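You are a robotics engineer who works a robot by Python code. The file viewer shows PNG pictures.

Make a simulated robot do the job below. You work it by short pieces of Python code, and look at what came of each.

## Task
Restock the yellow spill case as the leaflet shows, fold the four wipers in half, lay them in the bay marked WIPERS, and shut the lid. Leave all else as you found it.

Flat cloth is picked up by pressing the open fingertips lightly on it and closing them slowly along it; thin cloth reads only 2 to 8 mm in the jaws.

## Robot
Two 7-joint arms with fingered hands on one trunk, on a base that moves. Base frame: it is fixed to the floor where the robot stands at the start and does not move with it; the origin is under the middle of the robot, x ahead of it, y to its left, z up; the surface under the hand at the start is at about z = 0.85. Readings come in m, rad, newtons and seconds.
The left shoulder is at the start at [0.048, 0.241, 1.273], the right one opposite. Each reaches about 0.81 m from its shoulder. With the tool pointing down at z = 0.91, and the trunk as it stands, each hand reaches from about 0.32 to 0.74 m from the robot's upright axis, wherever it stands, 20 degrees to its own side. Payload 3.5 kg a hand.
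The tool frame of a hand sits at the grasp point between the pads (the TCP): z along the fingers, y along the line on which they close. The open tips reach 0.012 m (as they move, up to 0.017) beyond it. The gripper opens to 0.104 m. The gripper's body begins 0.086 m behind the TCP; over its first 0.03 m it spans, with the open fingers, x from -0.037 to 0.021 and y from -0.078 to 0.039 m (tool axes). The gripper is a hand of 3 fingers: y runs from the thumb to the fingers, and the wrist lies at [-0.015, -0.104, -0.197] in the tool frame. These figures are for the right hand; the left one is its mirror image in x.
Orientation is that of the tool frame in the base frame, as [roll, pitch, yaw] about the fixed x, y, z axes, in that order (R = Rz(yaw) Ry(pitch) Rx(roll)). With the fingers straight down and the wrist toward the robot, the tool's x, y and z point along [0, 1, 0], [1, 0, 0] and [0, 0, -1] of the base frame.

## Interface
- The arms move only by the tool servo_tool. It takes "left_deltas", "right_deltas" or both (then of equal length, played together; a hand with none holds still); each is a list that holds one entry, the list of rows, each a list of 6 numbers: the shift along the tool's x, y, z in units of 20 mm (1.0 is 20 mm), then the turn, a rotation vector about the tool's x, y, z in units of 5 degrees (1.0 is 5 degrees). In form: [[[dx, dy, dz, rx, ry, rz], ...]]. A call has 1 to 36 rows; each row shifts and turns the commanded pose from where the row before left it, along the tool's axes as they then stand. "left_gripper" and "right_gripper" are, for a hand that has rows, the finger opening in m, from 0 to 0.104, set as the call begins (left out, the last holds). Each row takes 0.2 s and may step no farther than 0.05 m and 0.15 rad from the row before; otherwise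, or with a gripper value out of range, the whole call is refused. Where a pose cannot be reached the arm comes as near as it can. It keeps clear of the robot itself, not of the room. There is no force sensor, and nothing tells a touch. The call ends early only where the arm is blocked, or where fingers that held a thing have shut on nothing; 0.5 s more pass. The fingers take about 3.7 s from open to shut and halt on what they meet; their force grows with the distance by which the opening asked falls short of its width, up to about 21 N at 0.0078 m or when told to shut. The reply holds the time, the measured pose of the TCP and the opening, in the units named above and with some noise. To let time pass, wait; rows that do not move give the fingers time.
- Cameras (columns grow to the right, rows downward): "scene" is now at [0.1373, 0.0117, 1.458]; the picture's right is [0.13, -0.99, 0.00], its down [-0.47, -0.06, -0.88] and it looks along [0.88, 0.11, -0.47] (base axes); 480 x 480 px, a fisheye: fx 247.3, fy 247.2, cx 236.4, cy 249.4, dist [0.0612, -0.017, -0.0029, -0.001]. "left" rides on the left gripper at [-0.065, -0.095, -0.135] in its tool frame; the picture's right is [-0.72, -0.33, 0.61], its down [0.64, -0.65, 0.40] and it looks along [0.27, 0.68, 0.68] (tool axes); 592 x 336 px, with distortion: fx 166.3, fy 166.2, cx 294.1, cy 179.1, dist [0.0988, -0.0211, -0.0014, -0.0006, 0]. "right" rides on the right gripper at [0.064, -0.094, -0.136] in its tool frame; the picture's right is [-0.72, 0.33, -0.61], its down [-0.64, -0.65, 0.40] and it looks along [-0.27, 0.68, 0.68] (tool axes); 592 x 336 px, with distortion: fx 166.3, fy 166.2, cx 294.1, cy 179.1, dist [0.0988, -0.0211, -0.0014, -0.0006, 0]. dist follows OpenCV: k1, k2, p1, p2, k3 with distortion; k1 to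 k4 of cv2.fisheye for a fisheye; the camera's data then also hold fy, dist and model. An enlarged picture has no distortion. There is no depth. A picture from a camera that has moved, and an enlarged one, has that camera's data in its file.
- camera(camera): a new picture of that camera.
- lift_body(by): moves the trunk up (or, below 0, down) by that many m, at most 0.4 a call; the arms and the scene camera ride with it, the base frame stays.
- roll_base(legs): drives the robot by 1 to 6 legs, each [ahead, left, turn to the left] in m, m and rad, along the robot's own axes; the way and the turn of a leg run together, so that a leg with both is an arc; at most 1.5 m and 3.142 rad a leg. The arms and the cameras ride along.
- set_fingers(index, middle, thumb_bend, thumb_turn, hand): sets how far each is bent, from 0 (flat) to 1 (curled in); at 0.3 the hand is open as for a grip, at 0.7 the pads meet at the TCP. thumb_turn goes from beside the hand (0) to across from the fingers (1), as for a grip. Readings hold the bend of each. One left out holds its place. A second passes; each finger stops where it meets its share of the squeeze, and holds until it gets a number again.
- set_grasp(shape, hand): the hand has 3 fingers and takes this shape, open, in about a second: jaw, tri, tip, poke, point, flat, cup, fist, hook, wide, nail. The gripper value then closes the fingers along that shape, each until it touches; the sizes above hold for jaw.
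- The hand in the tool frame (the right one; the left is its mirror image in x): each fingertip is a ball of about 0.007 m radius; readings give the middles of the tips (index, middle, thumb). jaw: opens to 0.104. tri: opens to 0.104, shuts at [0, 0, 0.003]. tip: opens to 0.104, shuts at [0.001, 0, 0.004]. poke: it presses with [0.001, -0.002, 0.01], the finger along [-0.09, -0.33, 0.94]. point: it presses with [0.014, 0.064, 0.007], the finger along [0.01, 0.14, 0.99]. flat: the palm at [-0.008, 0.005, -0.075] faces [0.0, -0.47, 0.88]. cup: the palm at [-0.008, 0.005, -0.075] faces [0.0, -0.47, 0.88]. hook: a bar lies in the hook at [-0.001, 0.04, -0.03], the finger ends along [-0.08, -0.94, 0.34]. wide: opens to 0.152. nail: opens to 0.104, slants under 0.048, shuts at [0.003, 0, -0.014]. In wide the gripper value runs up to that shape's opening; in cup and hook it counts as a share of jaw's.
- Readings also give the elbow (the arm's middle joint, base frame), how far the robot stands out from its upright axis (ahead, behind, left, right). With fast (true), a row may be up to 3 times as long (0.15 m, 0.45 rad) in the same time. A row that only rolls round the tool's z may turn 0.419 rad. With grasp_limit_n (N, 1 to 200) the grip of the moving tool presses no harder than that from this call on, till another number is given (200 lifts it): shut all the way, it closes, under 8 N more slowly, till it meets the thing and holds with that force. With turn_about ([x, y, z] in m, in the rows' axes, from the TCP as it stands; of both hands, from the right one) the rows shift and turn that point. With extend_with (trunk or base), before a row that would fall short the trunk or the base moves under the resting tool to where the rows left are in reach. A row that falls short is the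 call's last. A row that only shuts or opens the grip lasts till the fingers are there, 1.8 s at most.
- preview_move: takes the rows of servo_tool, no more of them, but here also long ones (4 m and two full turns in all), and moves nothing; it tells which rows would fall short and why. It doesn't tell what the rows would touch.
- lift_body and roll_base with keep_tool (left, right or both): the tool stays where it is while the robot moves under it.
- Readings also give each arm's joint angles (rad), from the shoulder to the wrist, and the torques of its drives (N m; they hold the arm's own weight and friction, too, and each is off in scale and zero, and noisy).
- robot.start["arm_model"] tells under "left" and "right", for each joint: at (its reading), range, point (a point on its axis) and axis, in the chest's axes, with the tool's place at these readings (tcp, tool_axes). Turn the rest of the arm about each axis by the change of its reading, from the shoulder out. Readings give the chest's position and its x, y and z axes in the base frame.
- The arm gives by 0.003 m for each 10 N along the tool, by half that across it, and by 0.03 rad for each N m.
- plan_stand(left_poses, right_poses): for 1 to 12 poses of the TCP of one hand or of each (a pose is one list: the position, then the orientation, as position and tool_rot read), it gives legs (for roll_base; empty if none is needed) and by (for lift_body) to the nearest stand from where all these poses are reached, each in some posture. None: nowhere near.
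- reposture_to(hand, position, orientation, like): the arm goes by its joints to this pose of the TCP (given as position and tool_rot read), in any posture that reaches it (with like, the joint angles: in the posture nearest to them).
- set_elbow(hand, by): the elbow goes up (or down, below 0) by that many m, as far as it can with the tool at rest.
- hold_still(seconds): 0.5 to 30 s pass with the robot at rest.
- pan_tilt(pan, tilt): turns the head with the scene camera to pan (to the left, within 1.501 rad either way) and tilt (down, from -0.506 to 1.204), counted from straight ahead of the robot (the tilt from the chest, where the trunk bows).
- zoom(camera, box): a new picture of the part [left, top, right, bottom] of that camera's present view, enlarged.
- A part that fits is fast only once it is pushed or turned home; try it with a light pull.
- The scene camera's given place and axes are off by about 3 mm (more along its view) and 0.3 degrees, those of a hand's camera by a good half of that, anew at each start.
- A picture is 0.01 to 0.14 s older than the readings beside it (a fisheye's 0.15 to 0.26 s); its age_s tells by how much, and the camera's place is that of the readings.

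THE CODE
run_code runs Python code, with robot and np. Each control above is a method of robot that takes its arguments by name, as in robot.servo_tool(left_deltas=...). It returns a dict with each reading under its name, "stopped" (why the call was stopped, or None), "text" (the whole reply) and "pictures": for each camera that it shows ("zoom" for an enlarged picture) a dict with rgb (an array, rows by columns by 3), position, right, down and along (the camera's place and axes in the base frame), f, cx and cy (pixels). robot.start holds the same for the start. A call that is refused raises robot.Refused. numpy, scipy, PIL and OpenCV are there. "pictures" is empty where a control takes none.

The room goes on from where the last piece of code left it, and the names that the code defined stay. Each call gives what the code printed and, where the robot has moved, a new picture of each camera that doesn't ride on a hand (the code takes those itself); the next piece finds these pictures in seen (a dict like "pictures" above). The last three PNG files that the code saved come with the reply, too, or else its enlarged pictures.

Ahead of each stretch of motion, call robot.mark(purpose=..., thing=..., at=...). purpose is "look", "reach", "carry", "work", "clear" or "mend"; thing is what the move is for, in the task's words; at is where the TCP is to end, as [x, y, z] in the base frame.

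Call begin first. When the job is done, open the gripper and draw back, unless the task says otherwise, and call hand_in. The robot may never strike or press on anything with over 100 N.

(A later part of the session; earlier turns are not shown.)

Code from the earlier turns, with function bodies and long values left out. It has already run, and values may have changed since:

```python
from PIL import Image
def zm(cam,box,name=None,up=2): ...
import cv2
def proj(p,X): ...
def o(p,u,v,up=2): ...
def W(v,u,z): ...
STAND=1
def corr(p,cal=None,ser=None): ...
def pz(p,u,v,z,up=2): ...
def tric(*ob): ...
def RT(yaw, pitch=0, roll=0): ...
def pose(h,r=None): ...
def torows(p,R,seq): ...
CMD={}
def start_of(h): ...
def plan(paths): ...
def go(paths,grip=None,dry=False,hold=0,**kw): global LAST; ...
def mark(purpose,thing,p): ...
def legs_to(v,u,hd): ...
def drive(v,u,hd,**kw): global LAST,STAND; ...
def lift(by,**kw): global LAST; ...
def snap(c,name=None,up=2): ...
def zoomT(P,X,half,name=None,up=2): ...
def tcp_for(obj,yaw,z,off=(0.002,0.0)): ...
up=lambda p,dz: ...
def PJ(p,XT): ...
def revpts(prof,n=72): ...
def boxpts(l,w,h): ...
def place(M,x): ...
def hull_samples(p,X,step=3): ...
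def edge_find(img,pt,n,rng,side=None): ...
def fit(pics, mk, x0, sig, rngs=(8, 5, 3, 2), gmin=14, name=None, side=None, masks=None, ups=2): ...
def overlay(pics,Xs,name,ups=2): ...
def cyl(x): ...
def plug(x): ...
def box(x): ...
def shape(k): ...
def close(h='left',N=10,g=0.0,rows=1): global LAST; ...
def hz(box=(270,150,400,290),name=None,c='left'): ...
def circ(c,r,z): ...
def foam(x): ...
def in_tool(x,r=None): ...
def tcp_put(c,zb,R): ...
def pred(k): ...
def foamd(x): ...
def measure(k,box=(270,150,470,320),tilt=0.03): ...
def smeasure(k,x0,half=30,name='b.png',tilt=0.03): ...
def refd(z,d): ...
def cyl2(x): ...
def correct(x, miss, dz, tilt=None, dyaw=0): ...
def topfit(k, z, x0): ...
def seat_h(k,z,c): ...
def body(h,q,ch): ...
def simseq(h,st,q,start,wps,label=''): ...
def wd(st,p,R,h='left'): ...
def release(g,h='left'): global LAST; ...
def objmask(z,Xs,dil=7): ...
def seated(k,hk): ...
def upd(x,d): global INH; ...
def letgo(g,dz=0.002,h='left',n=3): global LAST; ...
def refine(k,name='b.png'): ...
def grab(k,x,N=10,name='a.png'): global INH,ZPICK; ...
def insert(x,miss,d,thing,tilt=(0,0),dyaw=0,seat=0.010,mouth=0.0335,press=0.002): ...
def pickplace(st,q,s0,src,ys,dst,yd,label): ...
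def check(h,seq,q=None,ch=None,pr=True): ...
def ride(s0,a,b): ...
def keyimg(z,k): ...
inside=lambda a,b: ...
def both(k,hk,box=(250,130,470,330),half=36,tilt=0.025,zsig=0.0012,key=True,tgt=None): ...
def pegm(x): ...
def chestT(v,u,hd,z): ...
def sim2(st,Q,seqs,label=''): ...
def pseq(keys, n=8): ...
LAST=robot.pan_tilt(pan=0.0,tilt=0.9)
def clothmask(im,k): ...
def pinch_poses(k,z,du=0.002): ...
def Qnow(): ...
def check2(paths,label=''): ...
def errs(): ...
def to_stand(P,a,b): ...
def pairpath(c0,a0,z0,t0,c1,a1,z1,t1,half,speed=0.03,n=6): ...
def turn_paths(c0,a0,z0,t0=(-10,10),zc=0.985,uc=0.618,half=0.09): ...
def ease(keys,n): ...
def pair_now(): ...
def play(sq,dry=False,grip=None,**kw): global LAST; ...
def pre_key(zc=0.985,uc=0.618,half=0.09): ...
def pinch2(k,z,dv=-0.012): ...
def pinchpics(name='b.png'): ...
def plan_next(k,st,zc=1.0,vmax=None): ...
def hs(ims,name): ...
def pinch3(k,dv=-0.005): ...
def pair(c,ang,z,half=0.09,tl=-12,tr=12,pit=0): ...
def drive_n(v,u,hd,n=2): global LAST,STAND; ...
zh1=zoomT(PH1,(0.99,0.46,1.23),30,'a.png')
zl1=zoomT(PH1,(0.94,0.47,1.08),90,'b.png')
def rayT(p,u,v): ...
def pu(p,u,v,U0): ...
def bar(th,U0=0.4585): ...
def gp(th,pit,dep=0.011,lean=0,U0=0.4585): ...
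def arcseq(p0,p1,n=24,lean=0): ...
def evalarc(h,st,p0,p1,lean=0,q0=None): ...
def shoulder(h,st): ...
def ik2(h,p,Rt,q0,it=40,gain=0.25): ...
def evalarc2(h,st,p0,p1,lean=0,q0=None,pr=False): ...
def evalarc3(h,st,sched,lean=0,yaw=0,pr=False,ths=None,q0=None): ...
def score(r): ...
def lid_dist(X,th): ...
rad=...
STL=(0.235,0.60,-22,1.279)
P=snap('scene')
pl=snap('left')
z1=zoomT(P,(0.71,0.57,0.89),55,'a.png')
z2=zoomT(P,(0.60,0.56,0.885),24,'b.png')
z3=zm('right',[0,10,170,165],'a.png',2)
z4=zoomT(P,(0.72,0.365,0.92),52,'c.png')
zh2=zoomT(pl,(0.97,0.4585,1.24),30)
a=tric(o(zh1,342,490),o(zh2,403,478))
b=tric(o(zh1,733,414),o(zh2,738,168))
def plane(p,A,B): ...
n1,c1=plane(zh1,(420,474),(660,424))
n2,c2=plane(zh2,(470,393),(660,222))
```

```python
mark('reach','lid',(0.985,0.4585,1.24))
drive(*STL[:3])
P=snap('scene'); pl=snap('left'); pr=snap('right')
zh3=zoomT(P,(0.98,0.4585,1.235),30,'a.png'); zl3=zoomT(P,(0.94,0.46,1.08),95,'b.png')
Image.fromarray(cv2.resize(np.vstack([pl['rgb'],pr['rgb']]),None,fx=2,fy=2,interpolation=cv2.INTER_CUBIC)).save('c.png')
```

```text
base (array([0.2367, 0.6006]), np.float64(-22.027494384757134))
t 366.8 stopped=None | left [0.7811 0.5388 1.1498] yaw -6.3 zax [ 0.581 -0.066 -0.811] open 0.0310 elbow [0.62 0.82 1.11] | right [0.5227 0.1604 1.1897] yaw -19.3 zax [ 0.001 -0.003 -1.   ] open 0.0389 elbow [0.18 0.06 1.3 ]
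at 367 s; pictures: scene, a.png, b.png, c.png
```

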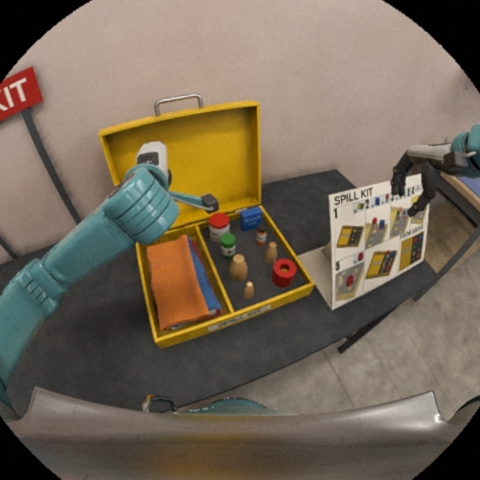

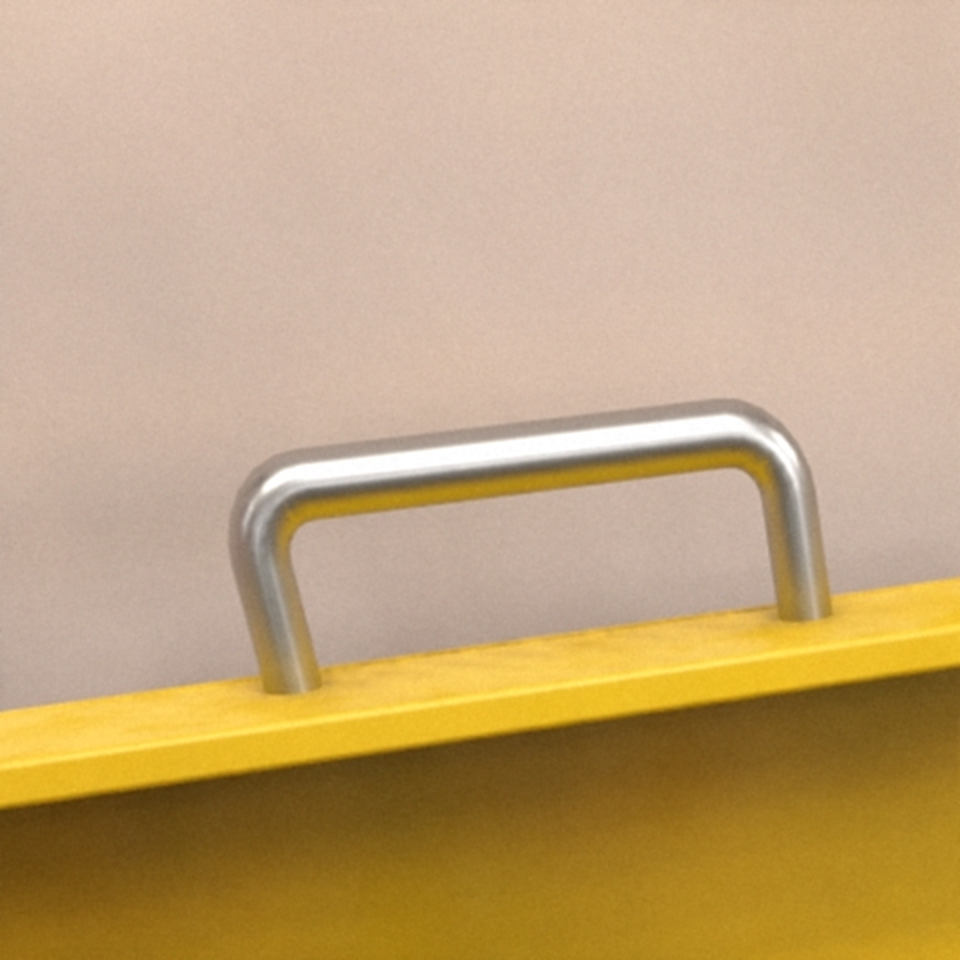

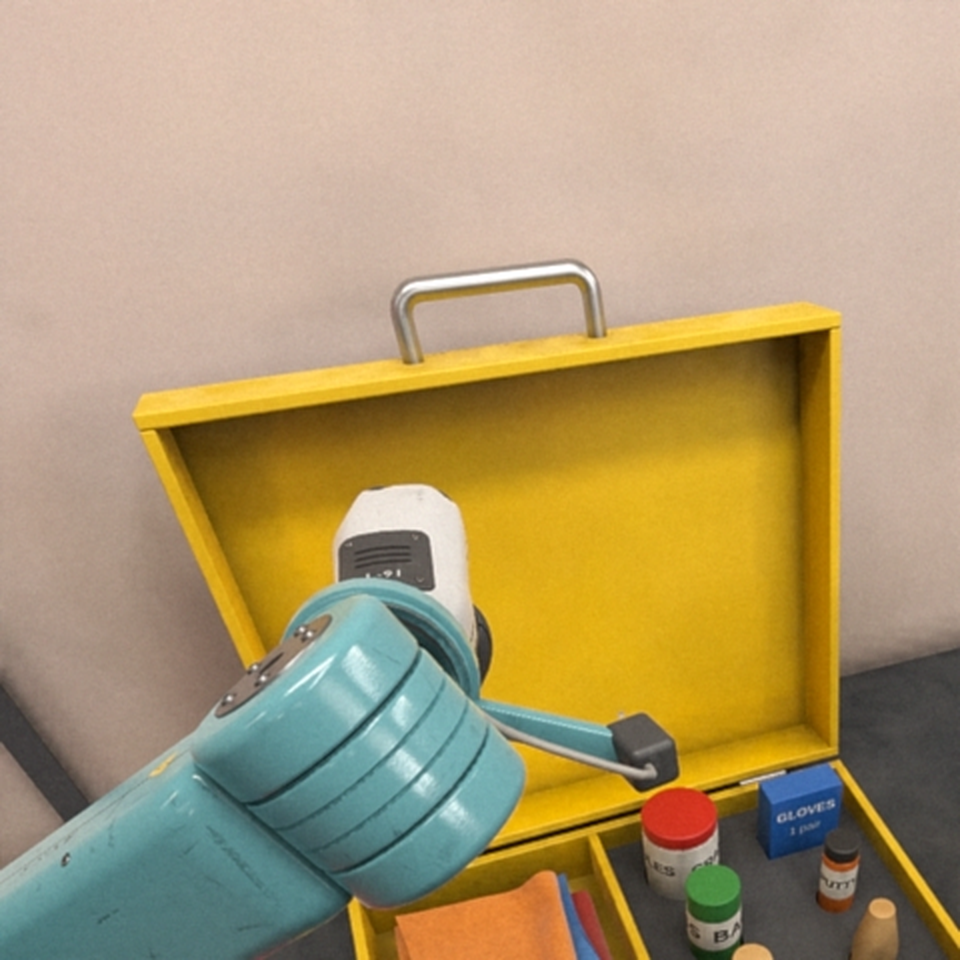

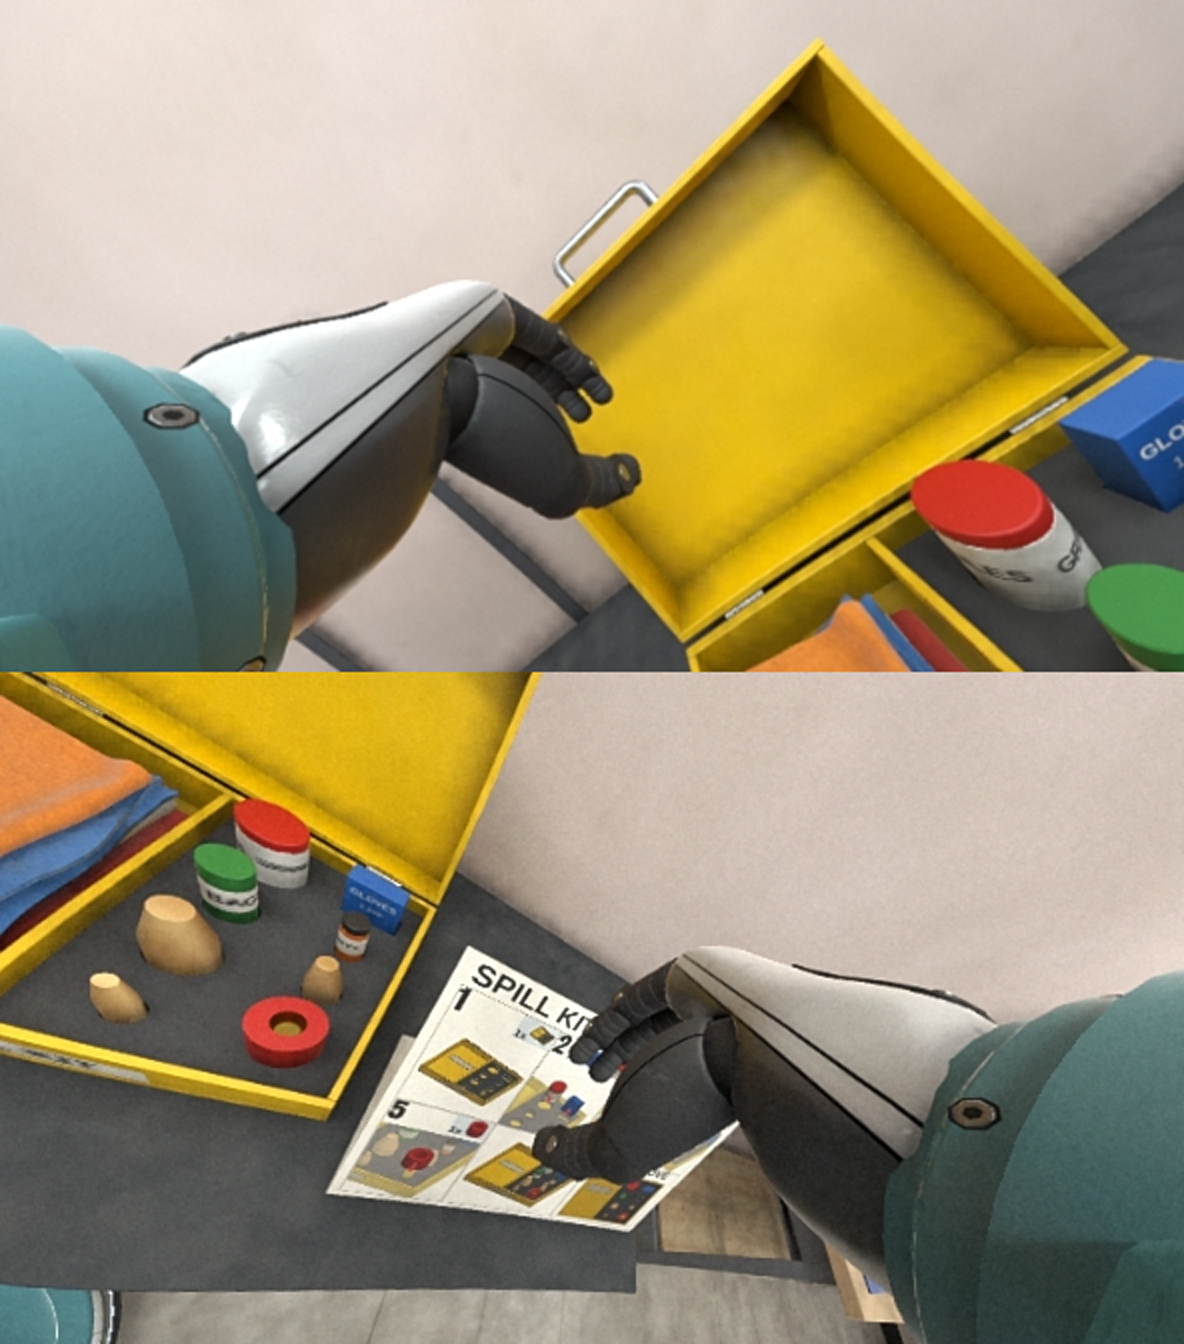

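```python
print('footL',tric(o(zh1,369,674),o(zh3,292,687)),'footR',tric(o(zh1,776,573),o(zh3,805,615)))
print('bendL',tric(o(zh1,342,490),o(zh3,270,495),o(zh2,403,478)),'bendR',tric(o(zh1,733,414),o(zh3,773,445),o(zh2,738,168)))
print('TL front',tric(o(zl1,200,453),o(zl3,132,415)),'TL back',tric(o(zl1,174,440),o(zl3,143,395)))
print('TR front',tric(o(zl1,790,303),o(zl3,841,313),o(pl,818,38)),'TR back',tric(o(zl1,752,298),o(zl3,803,303)))
print('hinge R',tric(o(zl3,741,783),o(pl,1012,432),o(pr,367,195)),tric(o(zl3,786,773),o(pl,1067,399),o(pr,402,213)))
print('hinge L',tric(o(pl,727,616),o(pr,48,12)),tric(o(pl,762,592),o(pr,103,43)))
print('case FR',tric(o(pr,332,430),o(P,627,575)))
zh4=zoomT(pl,(0.98,0.4585,1.24),30,'a.png')
```

```text
footL (array([0.9732, 0.5115, 1.2151]), [0.0001, 0.0001]) footR (array([0.9737, 0.4003, 1.2148]), [0.0004, 0.0004])
bendL (array([0.9846, 0.5053, 1.2463]), [0.0024, 0.0006, 0.002]) bendR (array([0.9852, 0.4009, 1.2447]), [0.0012, 0.0016, 0.0013])
TL front (array([0.9351, 0.6588, 1.2216]), [0.0006, 0.0006]) TL back (array([0.9936, 0.6593, 1.2106]), [0.0004, 0.0004])
TR front (array([0.9418, 0.2519, 1.2192]), [0.0002, 0.0008, 0.0008]) TR back (array([0.9675, 0.2656, 1.2188]), [0.0001, 0.0001])
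hinge R (array([0.8774, 0.3453, 0.9114]), [0.001, 0.0007, 0.0005]) (array([0.8798, 0.3045, 0.909 ]), [0.0012, 0.0015, 0.0022])
hinge L (array([0.878 , 0.6092, 0.9108]), [0.0002, 0.0002]) (array([0.8784, 0.5707, 0.9102]), [0.0002, 0.0002])
case FR (array([0.5676, 0.2575, 0.8941]), [0.0049, 0.0049])
at 367 s; pictures: a.png
```

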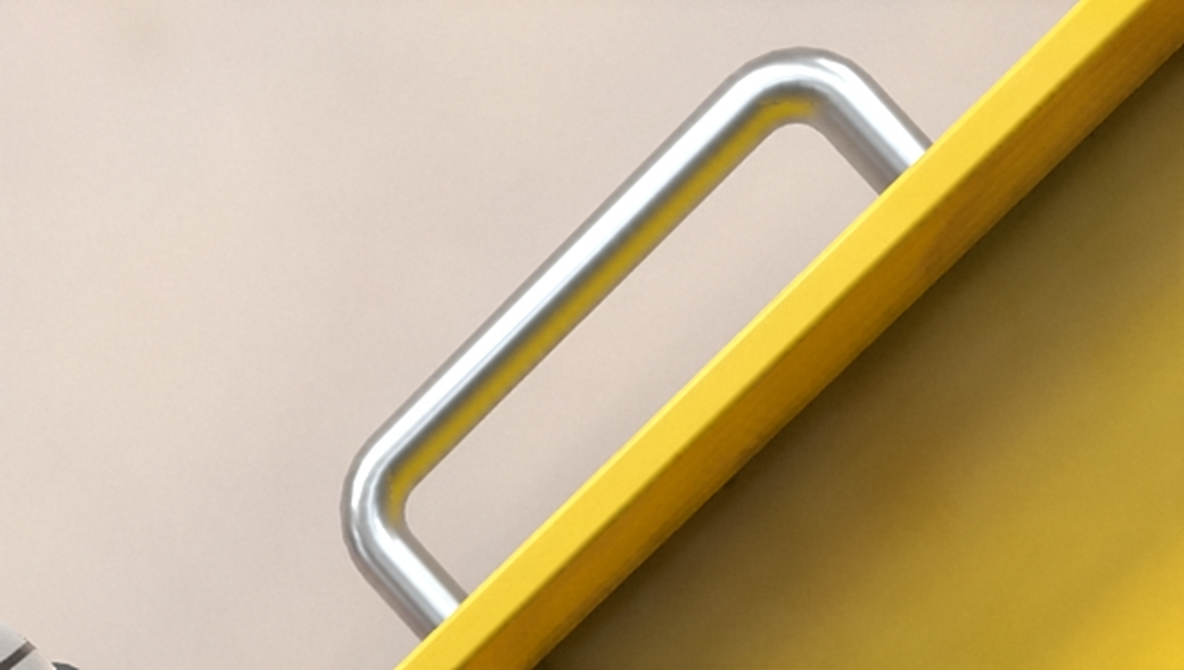

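```python
n1,c1=plane(zh3,(350,478),(700,437)); n2,c2=plane(zh4,(450,398),(720,135))
for U0 in (0.42,0.456,0.49):
    x=np.linalg.solve(np.array([n1[[0,2]],n2[[0,2]]]),np.array([c1-n1[1]*U0,c2-n2[1]*U0])); print(U0,x)
B=np.linalg.solve(np.array([n1[[0,2]],n2[[0,2]]]),np.array([c1-n1[1]*0.456,c2-n2[1]*0.456]))
HG=np.array([0.881,0.906]); TH0=100.3; t=np.radians(TH0); d=B-HG; BR=d@[-np.cos(t),np.sin(t)]; BN=d@[np.sin(t),np.cos(t)]; print(BR,BN)
UB=0.453
SC=([0,60,TH0],[21,48,38])
p,R=gp(TH0,38,0.004,U0=UB); print(p, bar(0,UB))
pre=p-0.045*R[:,2]
path=[(np.array([0.86,0.48,1.285]),RT(-2,38),0.04,0.05),(pre,R,0.025,0.015),(p,R,0.01)]
sq=plan({'left':path}); check('left',sq['left'])
# hand clearance to the lid on the way
for pp,RR in sq['left']:
    tips=np.array([[0,s*y,z] for s in (1,-1) for y,z in ((0.022,0.004),(0.033,-0.014),(0.045,-0.04),(0.045,-0.07))])
    print(np.round(pp,3),round((lid_dist(pp+tips@RR.T,TH0)-rad).min(),3),end=' | ')
arc1=[gp(th,np.interp(th,*SC),0.011,U0=UB) for th in np.linspace(TH0,60,14)]
print(robot.preview_move(left_deltas=[torows(*start_of('left'),sq['left']+arc1)])['text'])
```

```text
0.42 [0.979 1.248]
0.456 [0.9784 1.2485]
0.49 [0.9779 1.2489]
0.3543608817396462 0.034610855509670156
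[0.9809 0.453  1.2453] [0.5266 0.453  0.9406]
left n 14 ik 0.000 leaf 0.253(1) lid -0.005(13) j6max -1.32 elb [0.65 0.69 1.23] q [ 1.44  0.08 -0.88  1.05 -0.14 -1.32  1.02]
[0.789 0.533 1.163] 0.112 | [0.804 0.522 1.189] 0.102 | [0.821 0.509 1.219] 0.09 | [0.839 0.496 1.249] 0.081 | [0.861 0.483 1.272] 0.077 | [0.886 0.473 1.282] 0.071 | [0.91  0.465 1.283] 0.055 | [0.933 0.459 1.282] 0.042 | [0.952 0.454 1.278] 0.033 | [0.962 0.453 1.27 ] 0.026 | [0.968 0.453 1.262] 0.02 | [0.973 0.453 1.255] 0.014 | [0.978 0.453 1.249] 0.008 | [0.981 0.453 1.245] 0.006 | every row is in reach
left fingertips at the last pose, as now bent (base frame): [[0.877, 0.088, 1.237], [0.884, 0.103, 1.237], [0.852, 0.107, 1.204]]
at 367 s; pictures: scene
```

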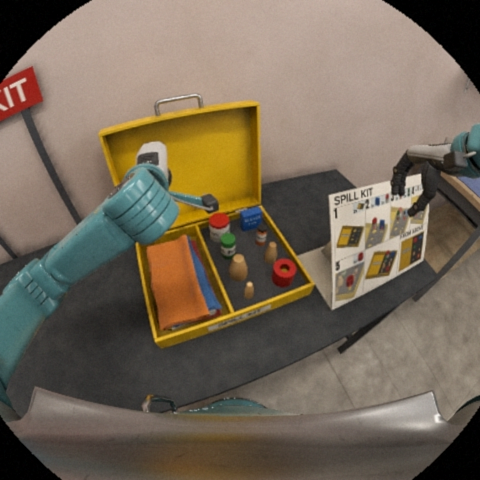

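```python
mark('reach','lid',p)
go({'left':path}); errs()
P=snap('scene'); pl=snap('left')
zoomT(P,(0.97,0.4585,1.24),34,'a.png'); zoomT(pl,(0.978,0.456,1.245),55,'b.png')
cur=pose('left'); print('bar in tool',cur[1].T@(bar(TH0,UB)-cur[0]),LAST['left_fingertips'])
```

```text
t 369.9 stopped=None | left [0.9809 0.4533 1.2451] yaw 0.1 zax [ 0.616  0.001 -0.788] open 0.0310 elbow [0.65 0.69 1.23]
left err [ 0.0001  0.0003 -0.0002]
Traceback (most recent call last):
  File "code169", line 2, in <module>
    go({'left':path}); errs()
                       ~~~~^^
  File "code72", line 9, in errs
    for h in ('left','right'): print(h,'err',pose(h)[0]-CMD[h][0])
                                                        ~~~^^^
KeyError: 'right'
at 370 s; pictures: scene
```

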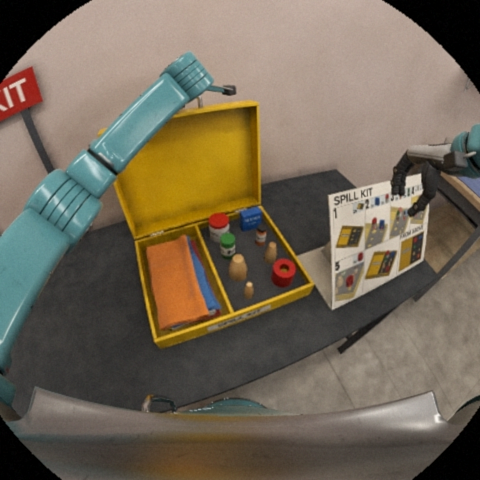

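```python
P=snap('scene'); pl=snap('left')
zg=zoomT(pl,(0.978,0.456,1.245),55,'b.png')
cur=pose('left'); print('bar in tool',cur[1].T@(bar(TH0,UB)-cur[0]),LAST['left_fingertips'])
im=cv2.resize(zg['rgb'],None,fx=2,fy=2,interpolation=cv2.INTER_CUBIC).copy()
for U0 in np.linspace(0.41,0.50,10):
    uv=proj(corr(zg),W(*bar(TH0,U0))); cv2.circle(im,(int(uv[0]*2+.5),int(uv[1]*2+.5)),3,(255,0,0),-1)
Image.fromarray(im).save('b.png')
```

```text
bar in tool [-0.0003  0.0001 -0.0042] [[-0.0063, 0.022, 0.0048], [0.01, 0.0225, 0.0039], [0.001, -0.0232, 0.0026]]
at 370 s; pictures: b.png
```

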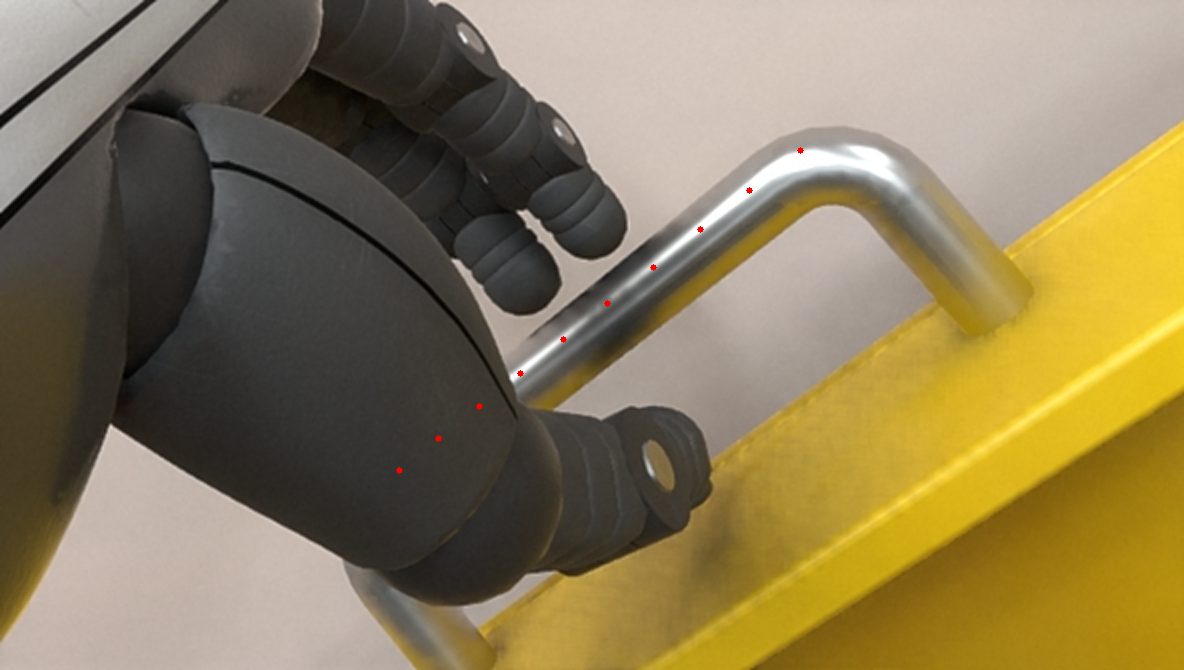

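```python
DEP=0.0125
p1,R1=gp(TH0,38,DEP,U0=UB); p0,_=CMD['left']
mark('work','lid',p1)
seq=[(p0+(p1-p0)*t,R1) for t in (0.2,0.5,0.85,1,1,1,1)]
play({'left':seq},grip={'left':0},grasp_limit_n=20)
print(pose('left')[0]-CMD['left'][0],LAST['left_fingertips'],LAST['left_bend'])
P=snap('scene'); pl=snap('left')
zg=zoomT(pl,(0.978,0.456,1.245),55,'b.png')
```

```text
t 371.9 stopped=None | left [0.9861 0.4535 1.2375] yaw 0.3 zax [ 0.614  0.002 -0.789] open 0.0000 elbow [0.65 0.69 1.23]
[ 0.      0.0005 -0.0011] [[-0.0081, 0.0, 0.0024], [0.0094, -0.001, 0.0008], [-0.0012, -0.0082, 0.0027]] [0.71, 0.73, 0.68, 1.0]
at 372 s; pictures: scene, b.png
```

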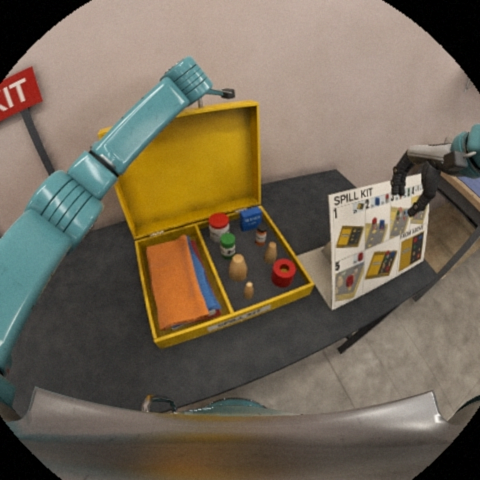

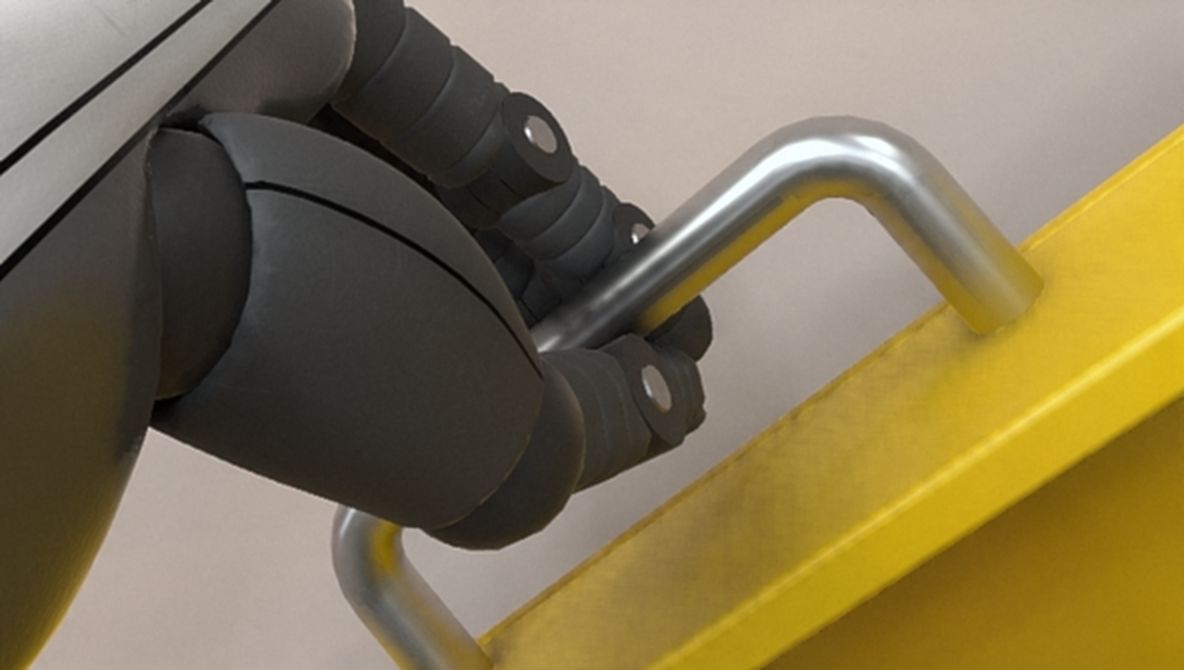

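```python
def arc(a,b,n,dep=0.013):
    s=np.linspace(0,1,n+1)[1:]; s=0.3*s+0.7*(3*s**2-2*s**3)
    return [gp(th,np.interp(th,*SC),dep,U0=UB) for th in a+(b-a)*s]
sq=arc(TH0,60,13)
mark('work','lid',gp(0,21,0.013,U0=UB)[0])
play({'left':sq}); print(pose('left')[0]-CMD['left'][0],LAST['left_fingertips'],LAST['left_joint angles'],LAST['left_joint torques'])
P=snap('scene'); pl=snap('left')
zg=zoomT(pl,bar(60,UB),60,'b.png'); zoomT(P,(0.72,0.46,1.0),110,'a.png');
```

```text
t 375.0 stopped=None | left [0.7452 0.4535 1.2193] yaw 0.1 zax [ 0.742 -0.002 -0.671] open 0.0000 elbow [0.61 0.69 1.13]
[ 0.0017  0.0005 -0.0022] [[-0.0074, 0.0, 0.0028], [0.0099, -0.003, -0.0001], [-0.0009, -0.0093, 0.0025]] [1.096, 0.042, -1.086, 1.96, -0.611, -2.005, 0.97] [17.51, -6.03, 4.68, 5.34, -2.05, 1.64, 0.13]
at 375 s; pictures: scene, b.png, a.png
```

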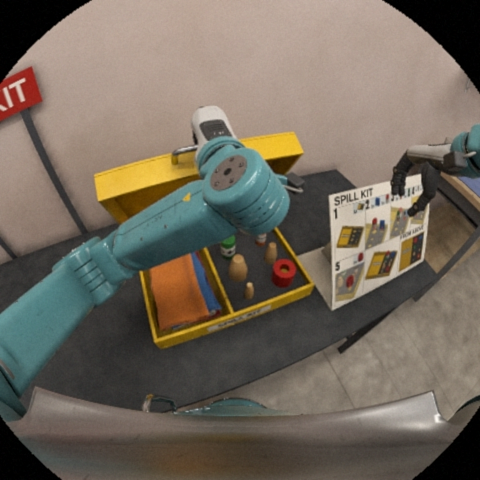

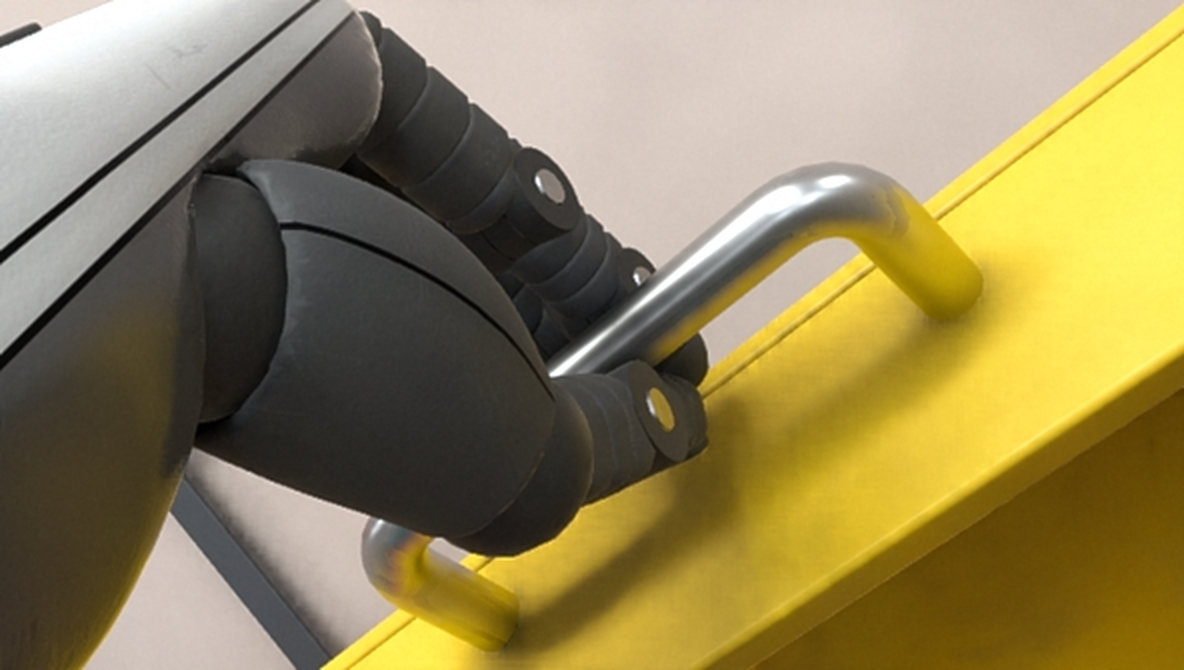

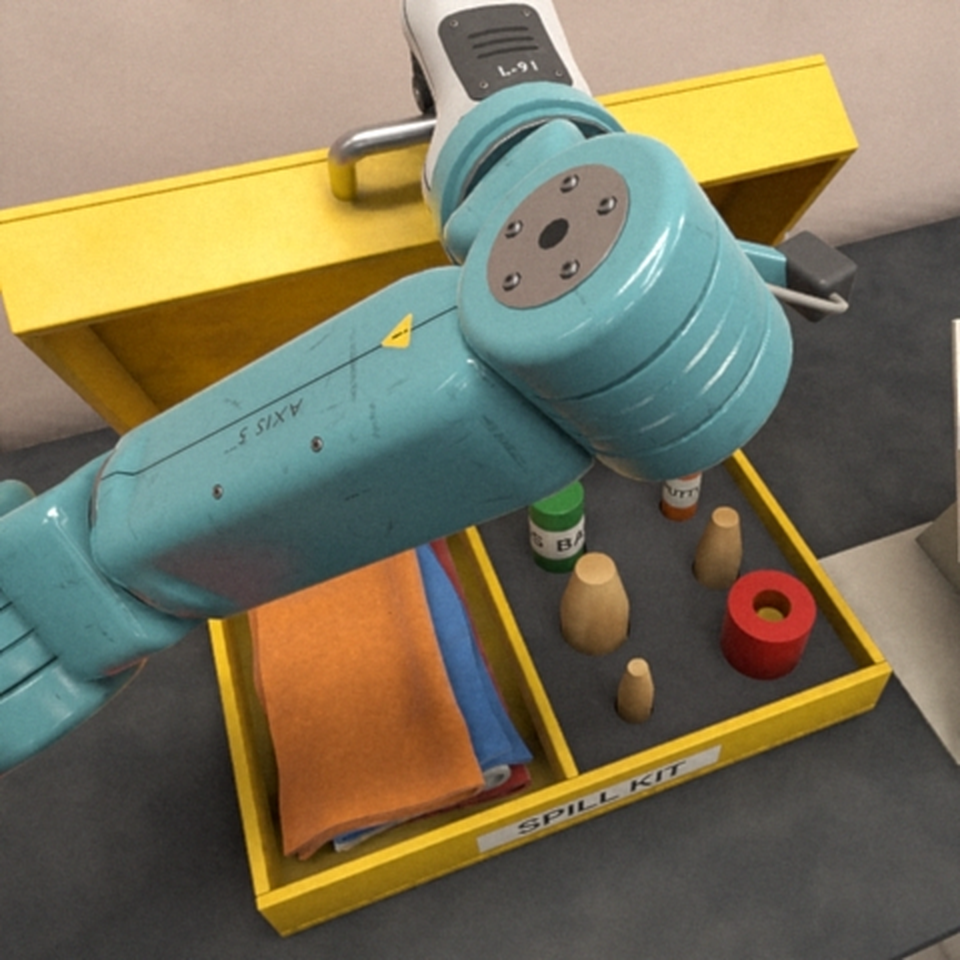

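```python
before=pose('left')[0]
drive(0.005,0.60,-22,keep_tool='left'); print(LAST['stopped'],pose('left')[0]-before,LAST['left_joint angles'],LAST['left_fingertips'])
sq=arc(60,0,18,0.0145)
check('left',sq)
print(robot.preview_move(left_deltas=[torows(*start_of('left'),sq)])['text'])
P=snap('scene'); pl=snap('left')
zg=zoomT(pl,bar(60,UB),60,'b.png'); zoomT(P,(0.72,0.46,1.0),90,'a.png');
```

```text
base (array([0.0037, 0.6025]), np.float64(-22.136956874131986))
t 380.1 stopped=None | left [0.7426 0.4524 1.2179] yaw -0.2 zax [ 0.743 -0.001 -0.669] open 0.0000 elbow [0.41 0.71 1.18] | right [0.2892 0.1615 1.189 ] yaw -19.4 zax [-0.001 -0.003 -1.   ] open 0.0389 elbow [-0.05  0.06  1.3 ]
None [-0.0026 -0.0011 -0.0014] [1.271, 0.096, -0.88, 1.175, -0.412, -1.26, 1.127] [[-0.0013, 0.001, 0.0032], [0.0099, -0.003, -0.0001], [-0.0001, -0.0093, 0.0019]]
left n 18 ik 0.000 leaf 0.198(0) lid 0.176(0) j6max -1.29 elb [0.31 0.74 1.04] q [ 0.69  0.09 -1.03  1.55 -0.43 -1.58  1.32]
every row is in reach
left fingertips at the last pose, as now bent (base frame): [[0.673, 0.187, 0.925], [0.674, 0.2, 0.927], [0.665, 0.193, 0.923]]
at 380 s; pictures: scene, b.png, a.png
```

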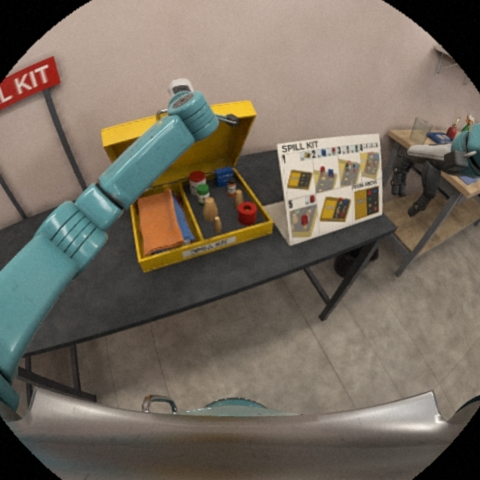

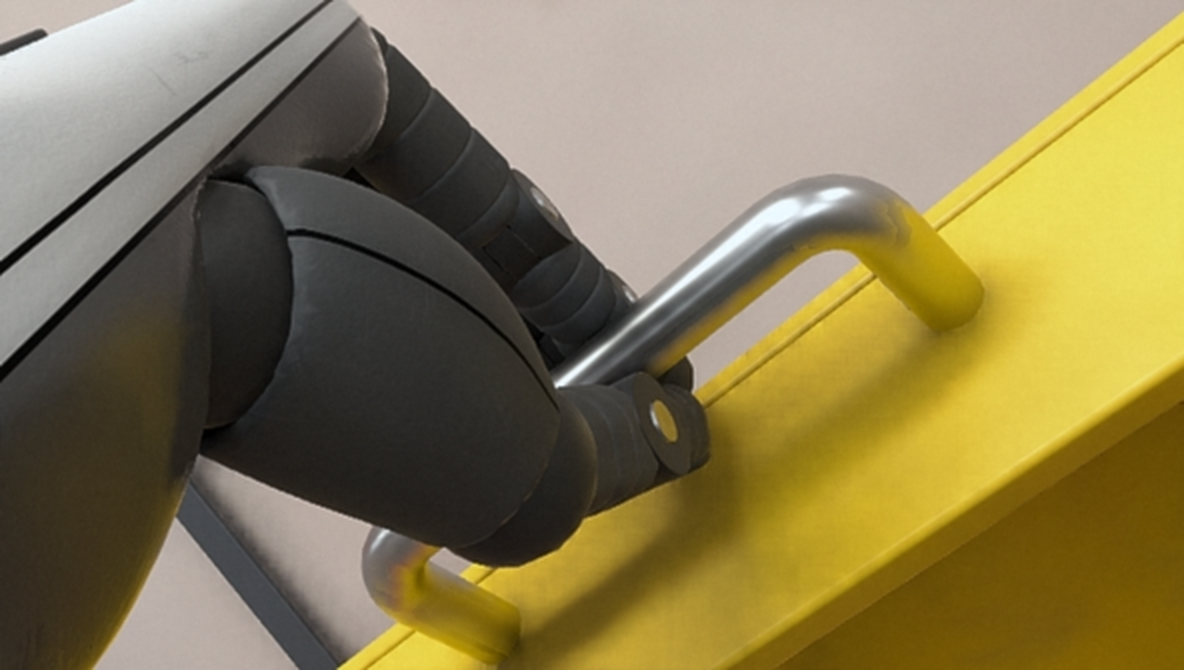

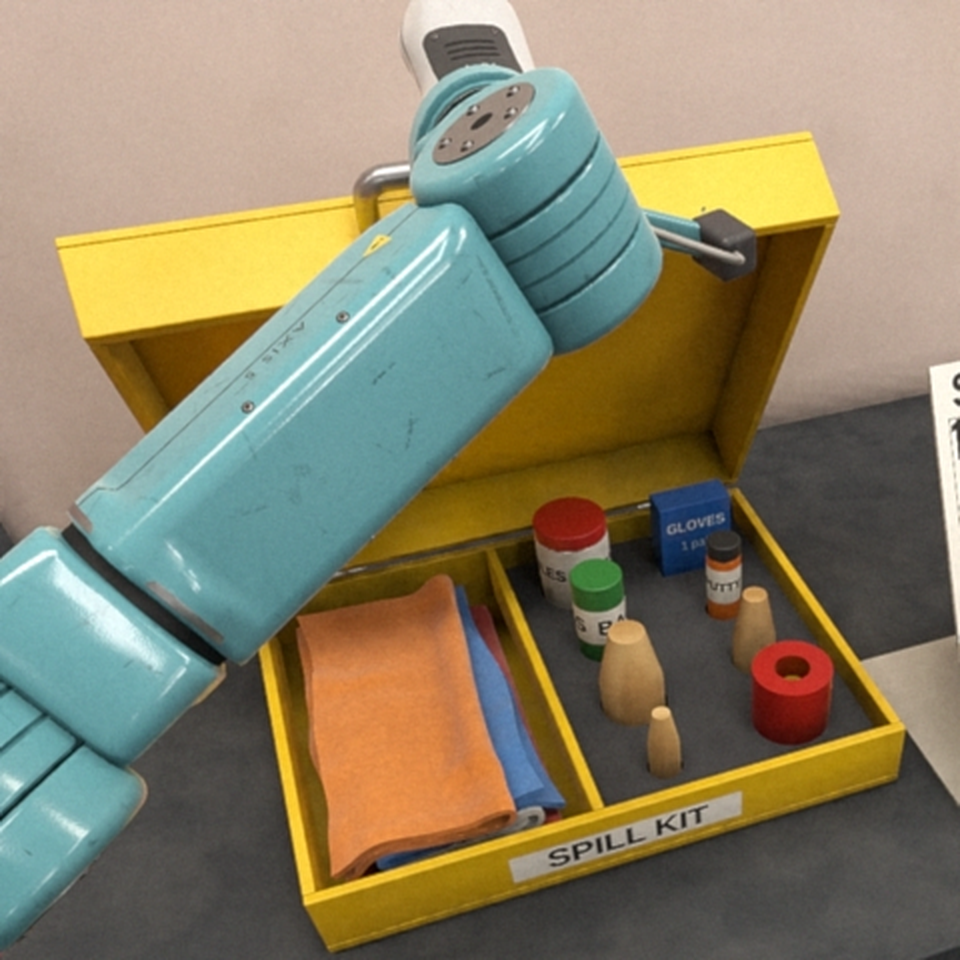

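```python
sq=arc(59.5,3,18,0.0135)
play({'left':sq}); print(pose('left')[0]-CMD['left'][0],LAST['left_fingertips'],LAST['left_joint angles'],LAST['left_joint torques'])
P=snap('scene'); pl=snap('left')
zg=zoomT(pl,bar(3,UB),80,'b.png'); zs=zoomT(P,(0.66,0.46,0.92),75,'a.png');
pr=snap('right'); zr=zoomT(pr,(0.58,0.33,0.91),35,'c.png')
```

```text
t 384.1 stopped=None | left [0.539  0.4544 0.9498] yaw 0.1 zax [ 0.391  0.001 -0.92 ] open 0.0000 elbow [0.32 0.74 1.04]
[0.0049 0.0014 0.0032] [[-0.0052, 0.0026, 0.0037], [0.0094, -0.0013, 0.0011], [-0.0007, -0.0068, 0.0022]] [0.707, 0.096, -1.012, 1.587, -0.445, -1.602, 1.286] [9.04, -8.65, 0.03, 7.44, 0.25, -0.13, -0.13]
at 384 s; pictures: scene, b.png, a.png, c.png
```

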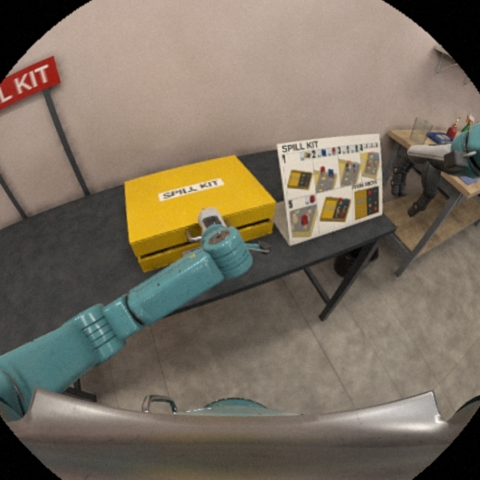

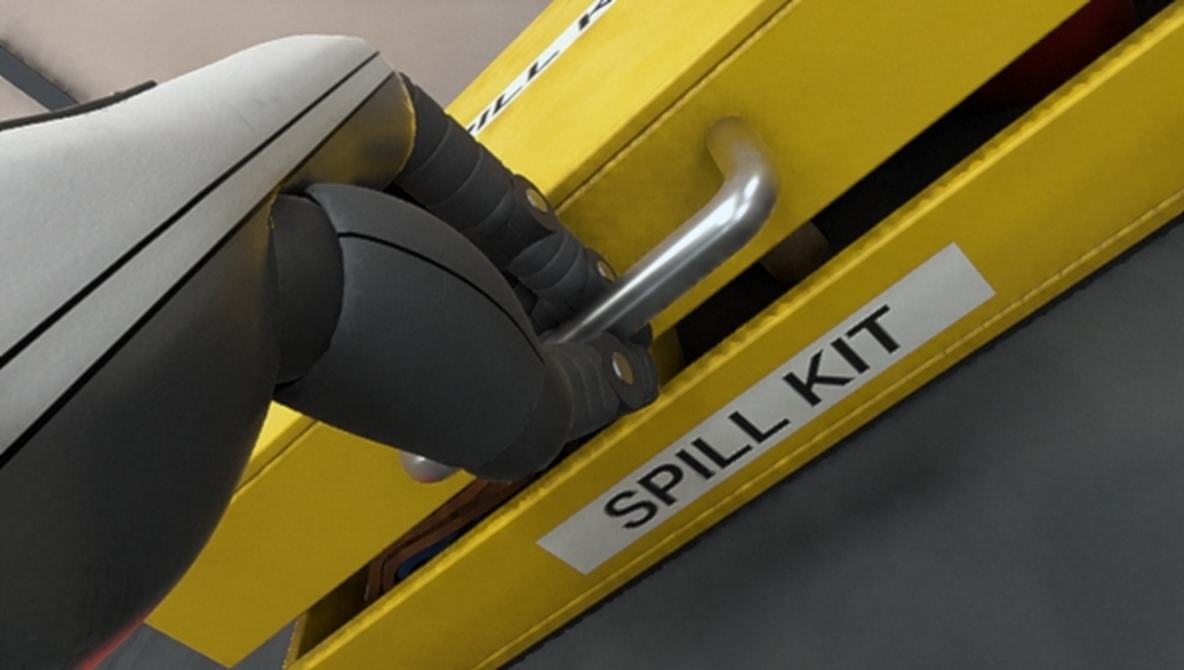

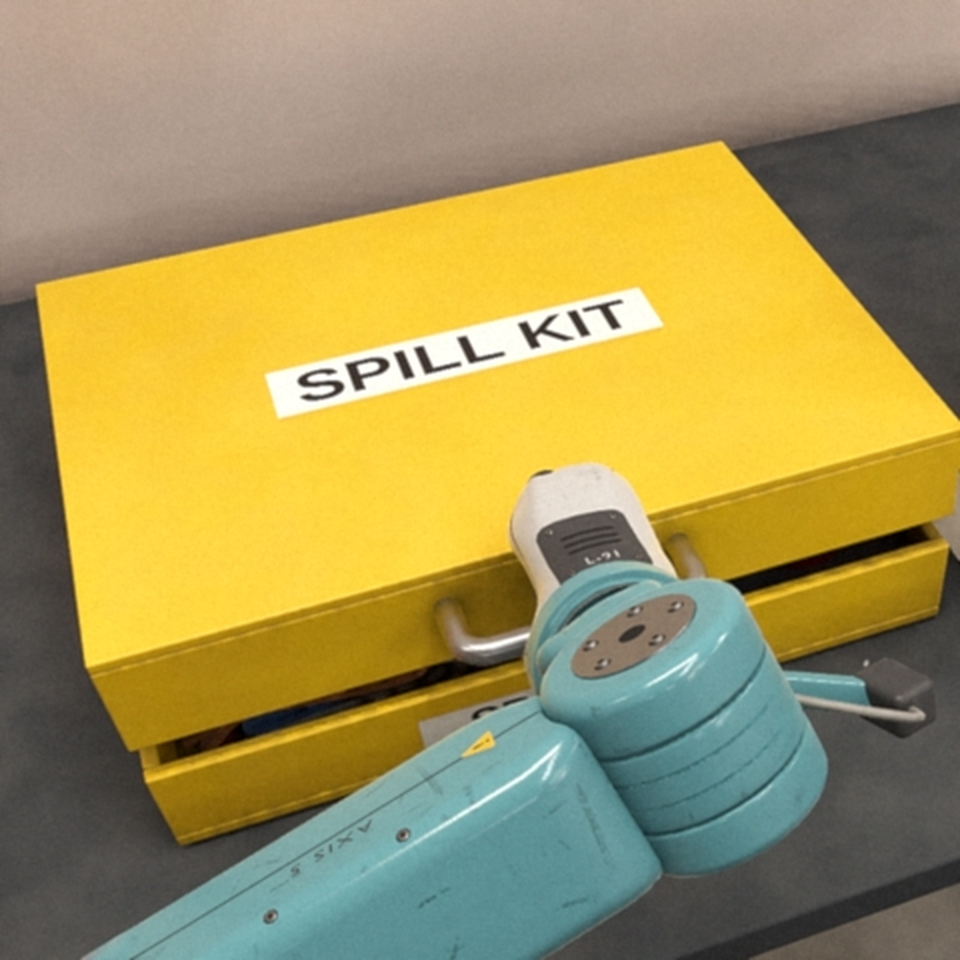

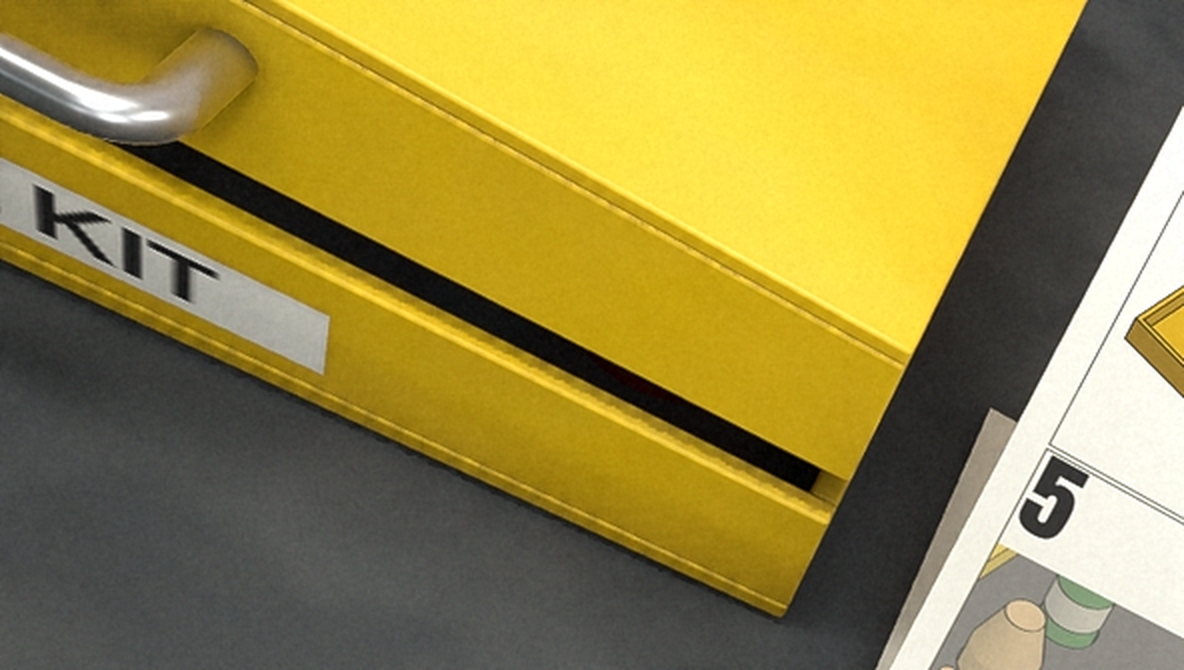

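```python
def pv(p,u,v,V0):
    a,d=rayT(p,u,v); return a+d*(V0-a[0])/d[0]
print('rim FR',pz(zr,828,521,0.904),'base FR',pz(zr,782,616,0.851),'rim FL',pz(zs,145,782,0.904))
rimv=pz(zr,828,521,0.904)[0]; g=pv(zr,852,479,rimv+0.001); print('lid FR',g,'lid FL',pv(zs,128,750,rimv+0.001))
gap=g[2]-0.904; print(gap)
pc,Rc=CMD['left']
tgt=pc+np.array([0.0035-0.003,0.001,-(gap*1.11+0.001)]); mid=pc+np.array([0.003,0.001,-0.005])
seq=[(mid,RT(0,22.5))]+[(mid+(tgt-mid)*t,RT(0,22)) for t in (0.35,0.65,0.87,1)]
play({'left':seq}); print(pose('left')[0]-CMD['left'][0],LAST['left_fingertips'],LAST['left_joint torques'])
P=snap('scene'); pl=snap('left')
zg=zoomT(pl,bar(0,UB),80,'b.png'); zs=zoomT(P,(0.66,0.46,0.92),75,'a.png');
pr=snap('right'); zr=zoomT(pr,(0.58,0.33,0.91),35,'c.png')
```

```text
rim FR [0.5662 0.2557 0.904 ] base FR [0.5667 0.2556 0.851 ] rim FL [0.5667 0.6617 0.904 ]
lid FR [0.5672 0.2549 0.9245] lid FL [0.5672 0.6616 0.9273]
0.020456502206614657
t 385.5 stopped=None | left [0.5376 0.4546 0.9292] yaw 0.2 zax [ 0.384 -0.001 -0.923] open 0.0000 elbow [0.31 0.74 1.04]
[0.003  0.0006 0.0063] [[-0.0049, 0.0015, 0.0036], [0.0113, -0.0013, -0.0002], [-0.0006, -0.0082, 0.002]] [7.28, -6.43, -0.31, 5.13, 0.56, -0.03, -0.15]
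at 386 s; pictures: scene, b.png, a.png, c.png
```

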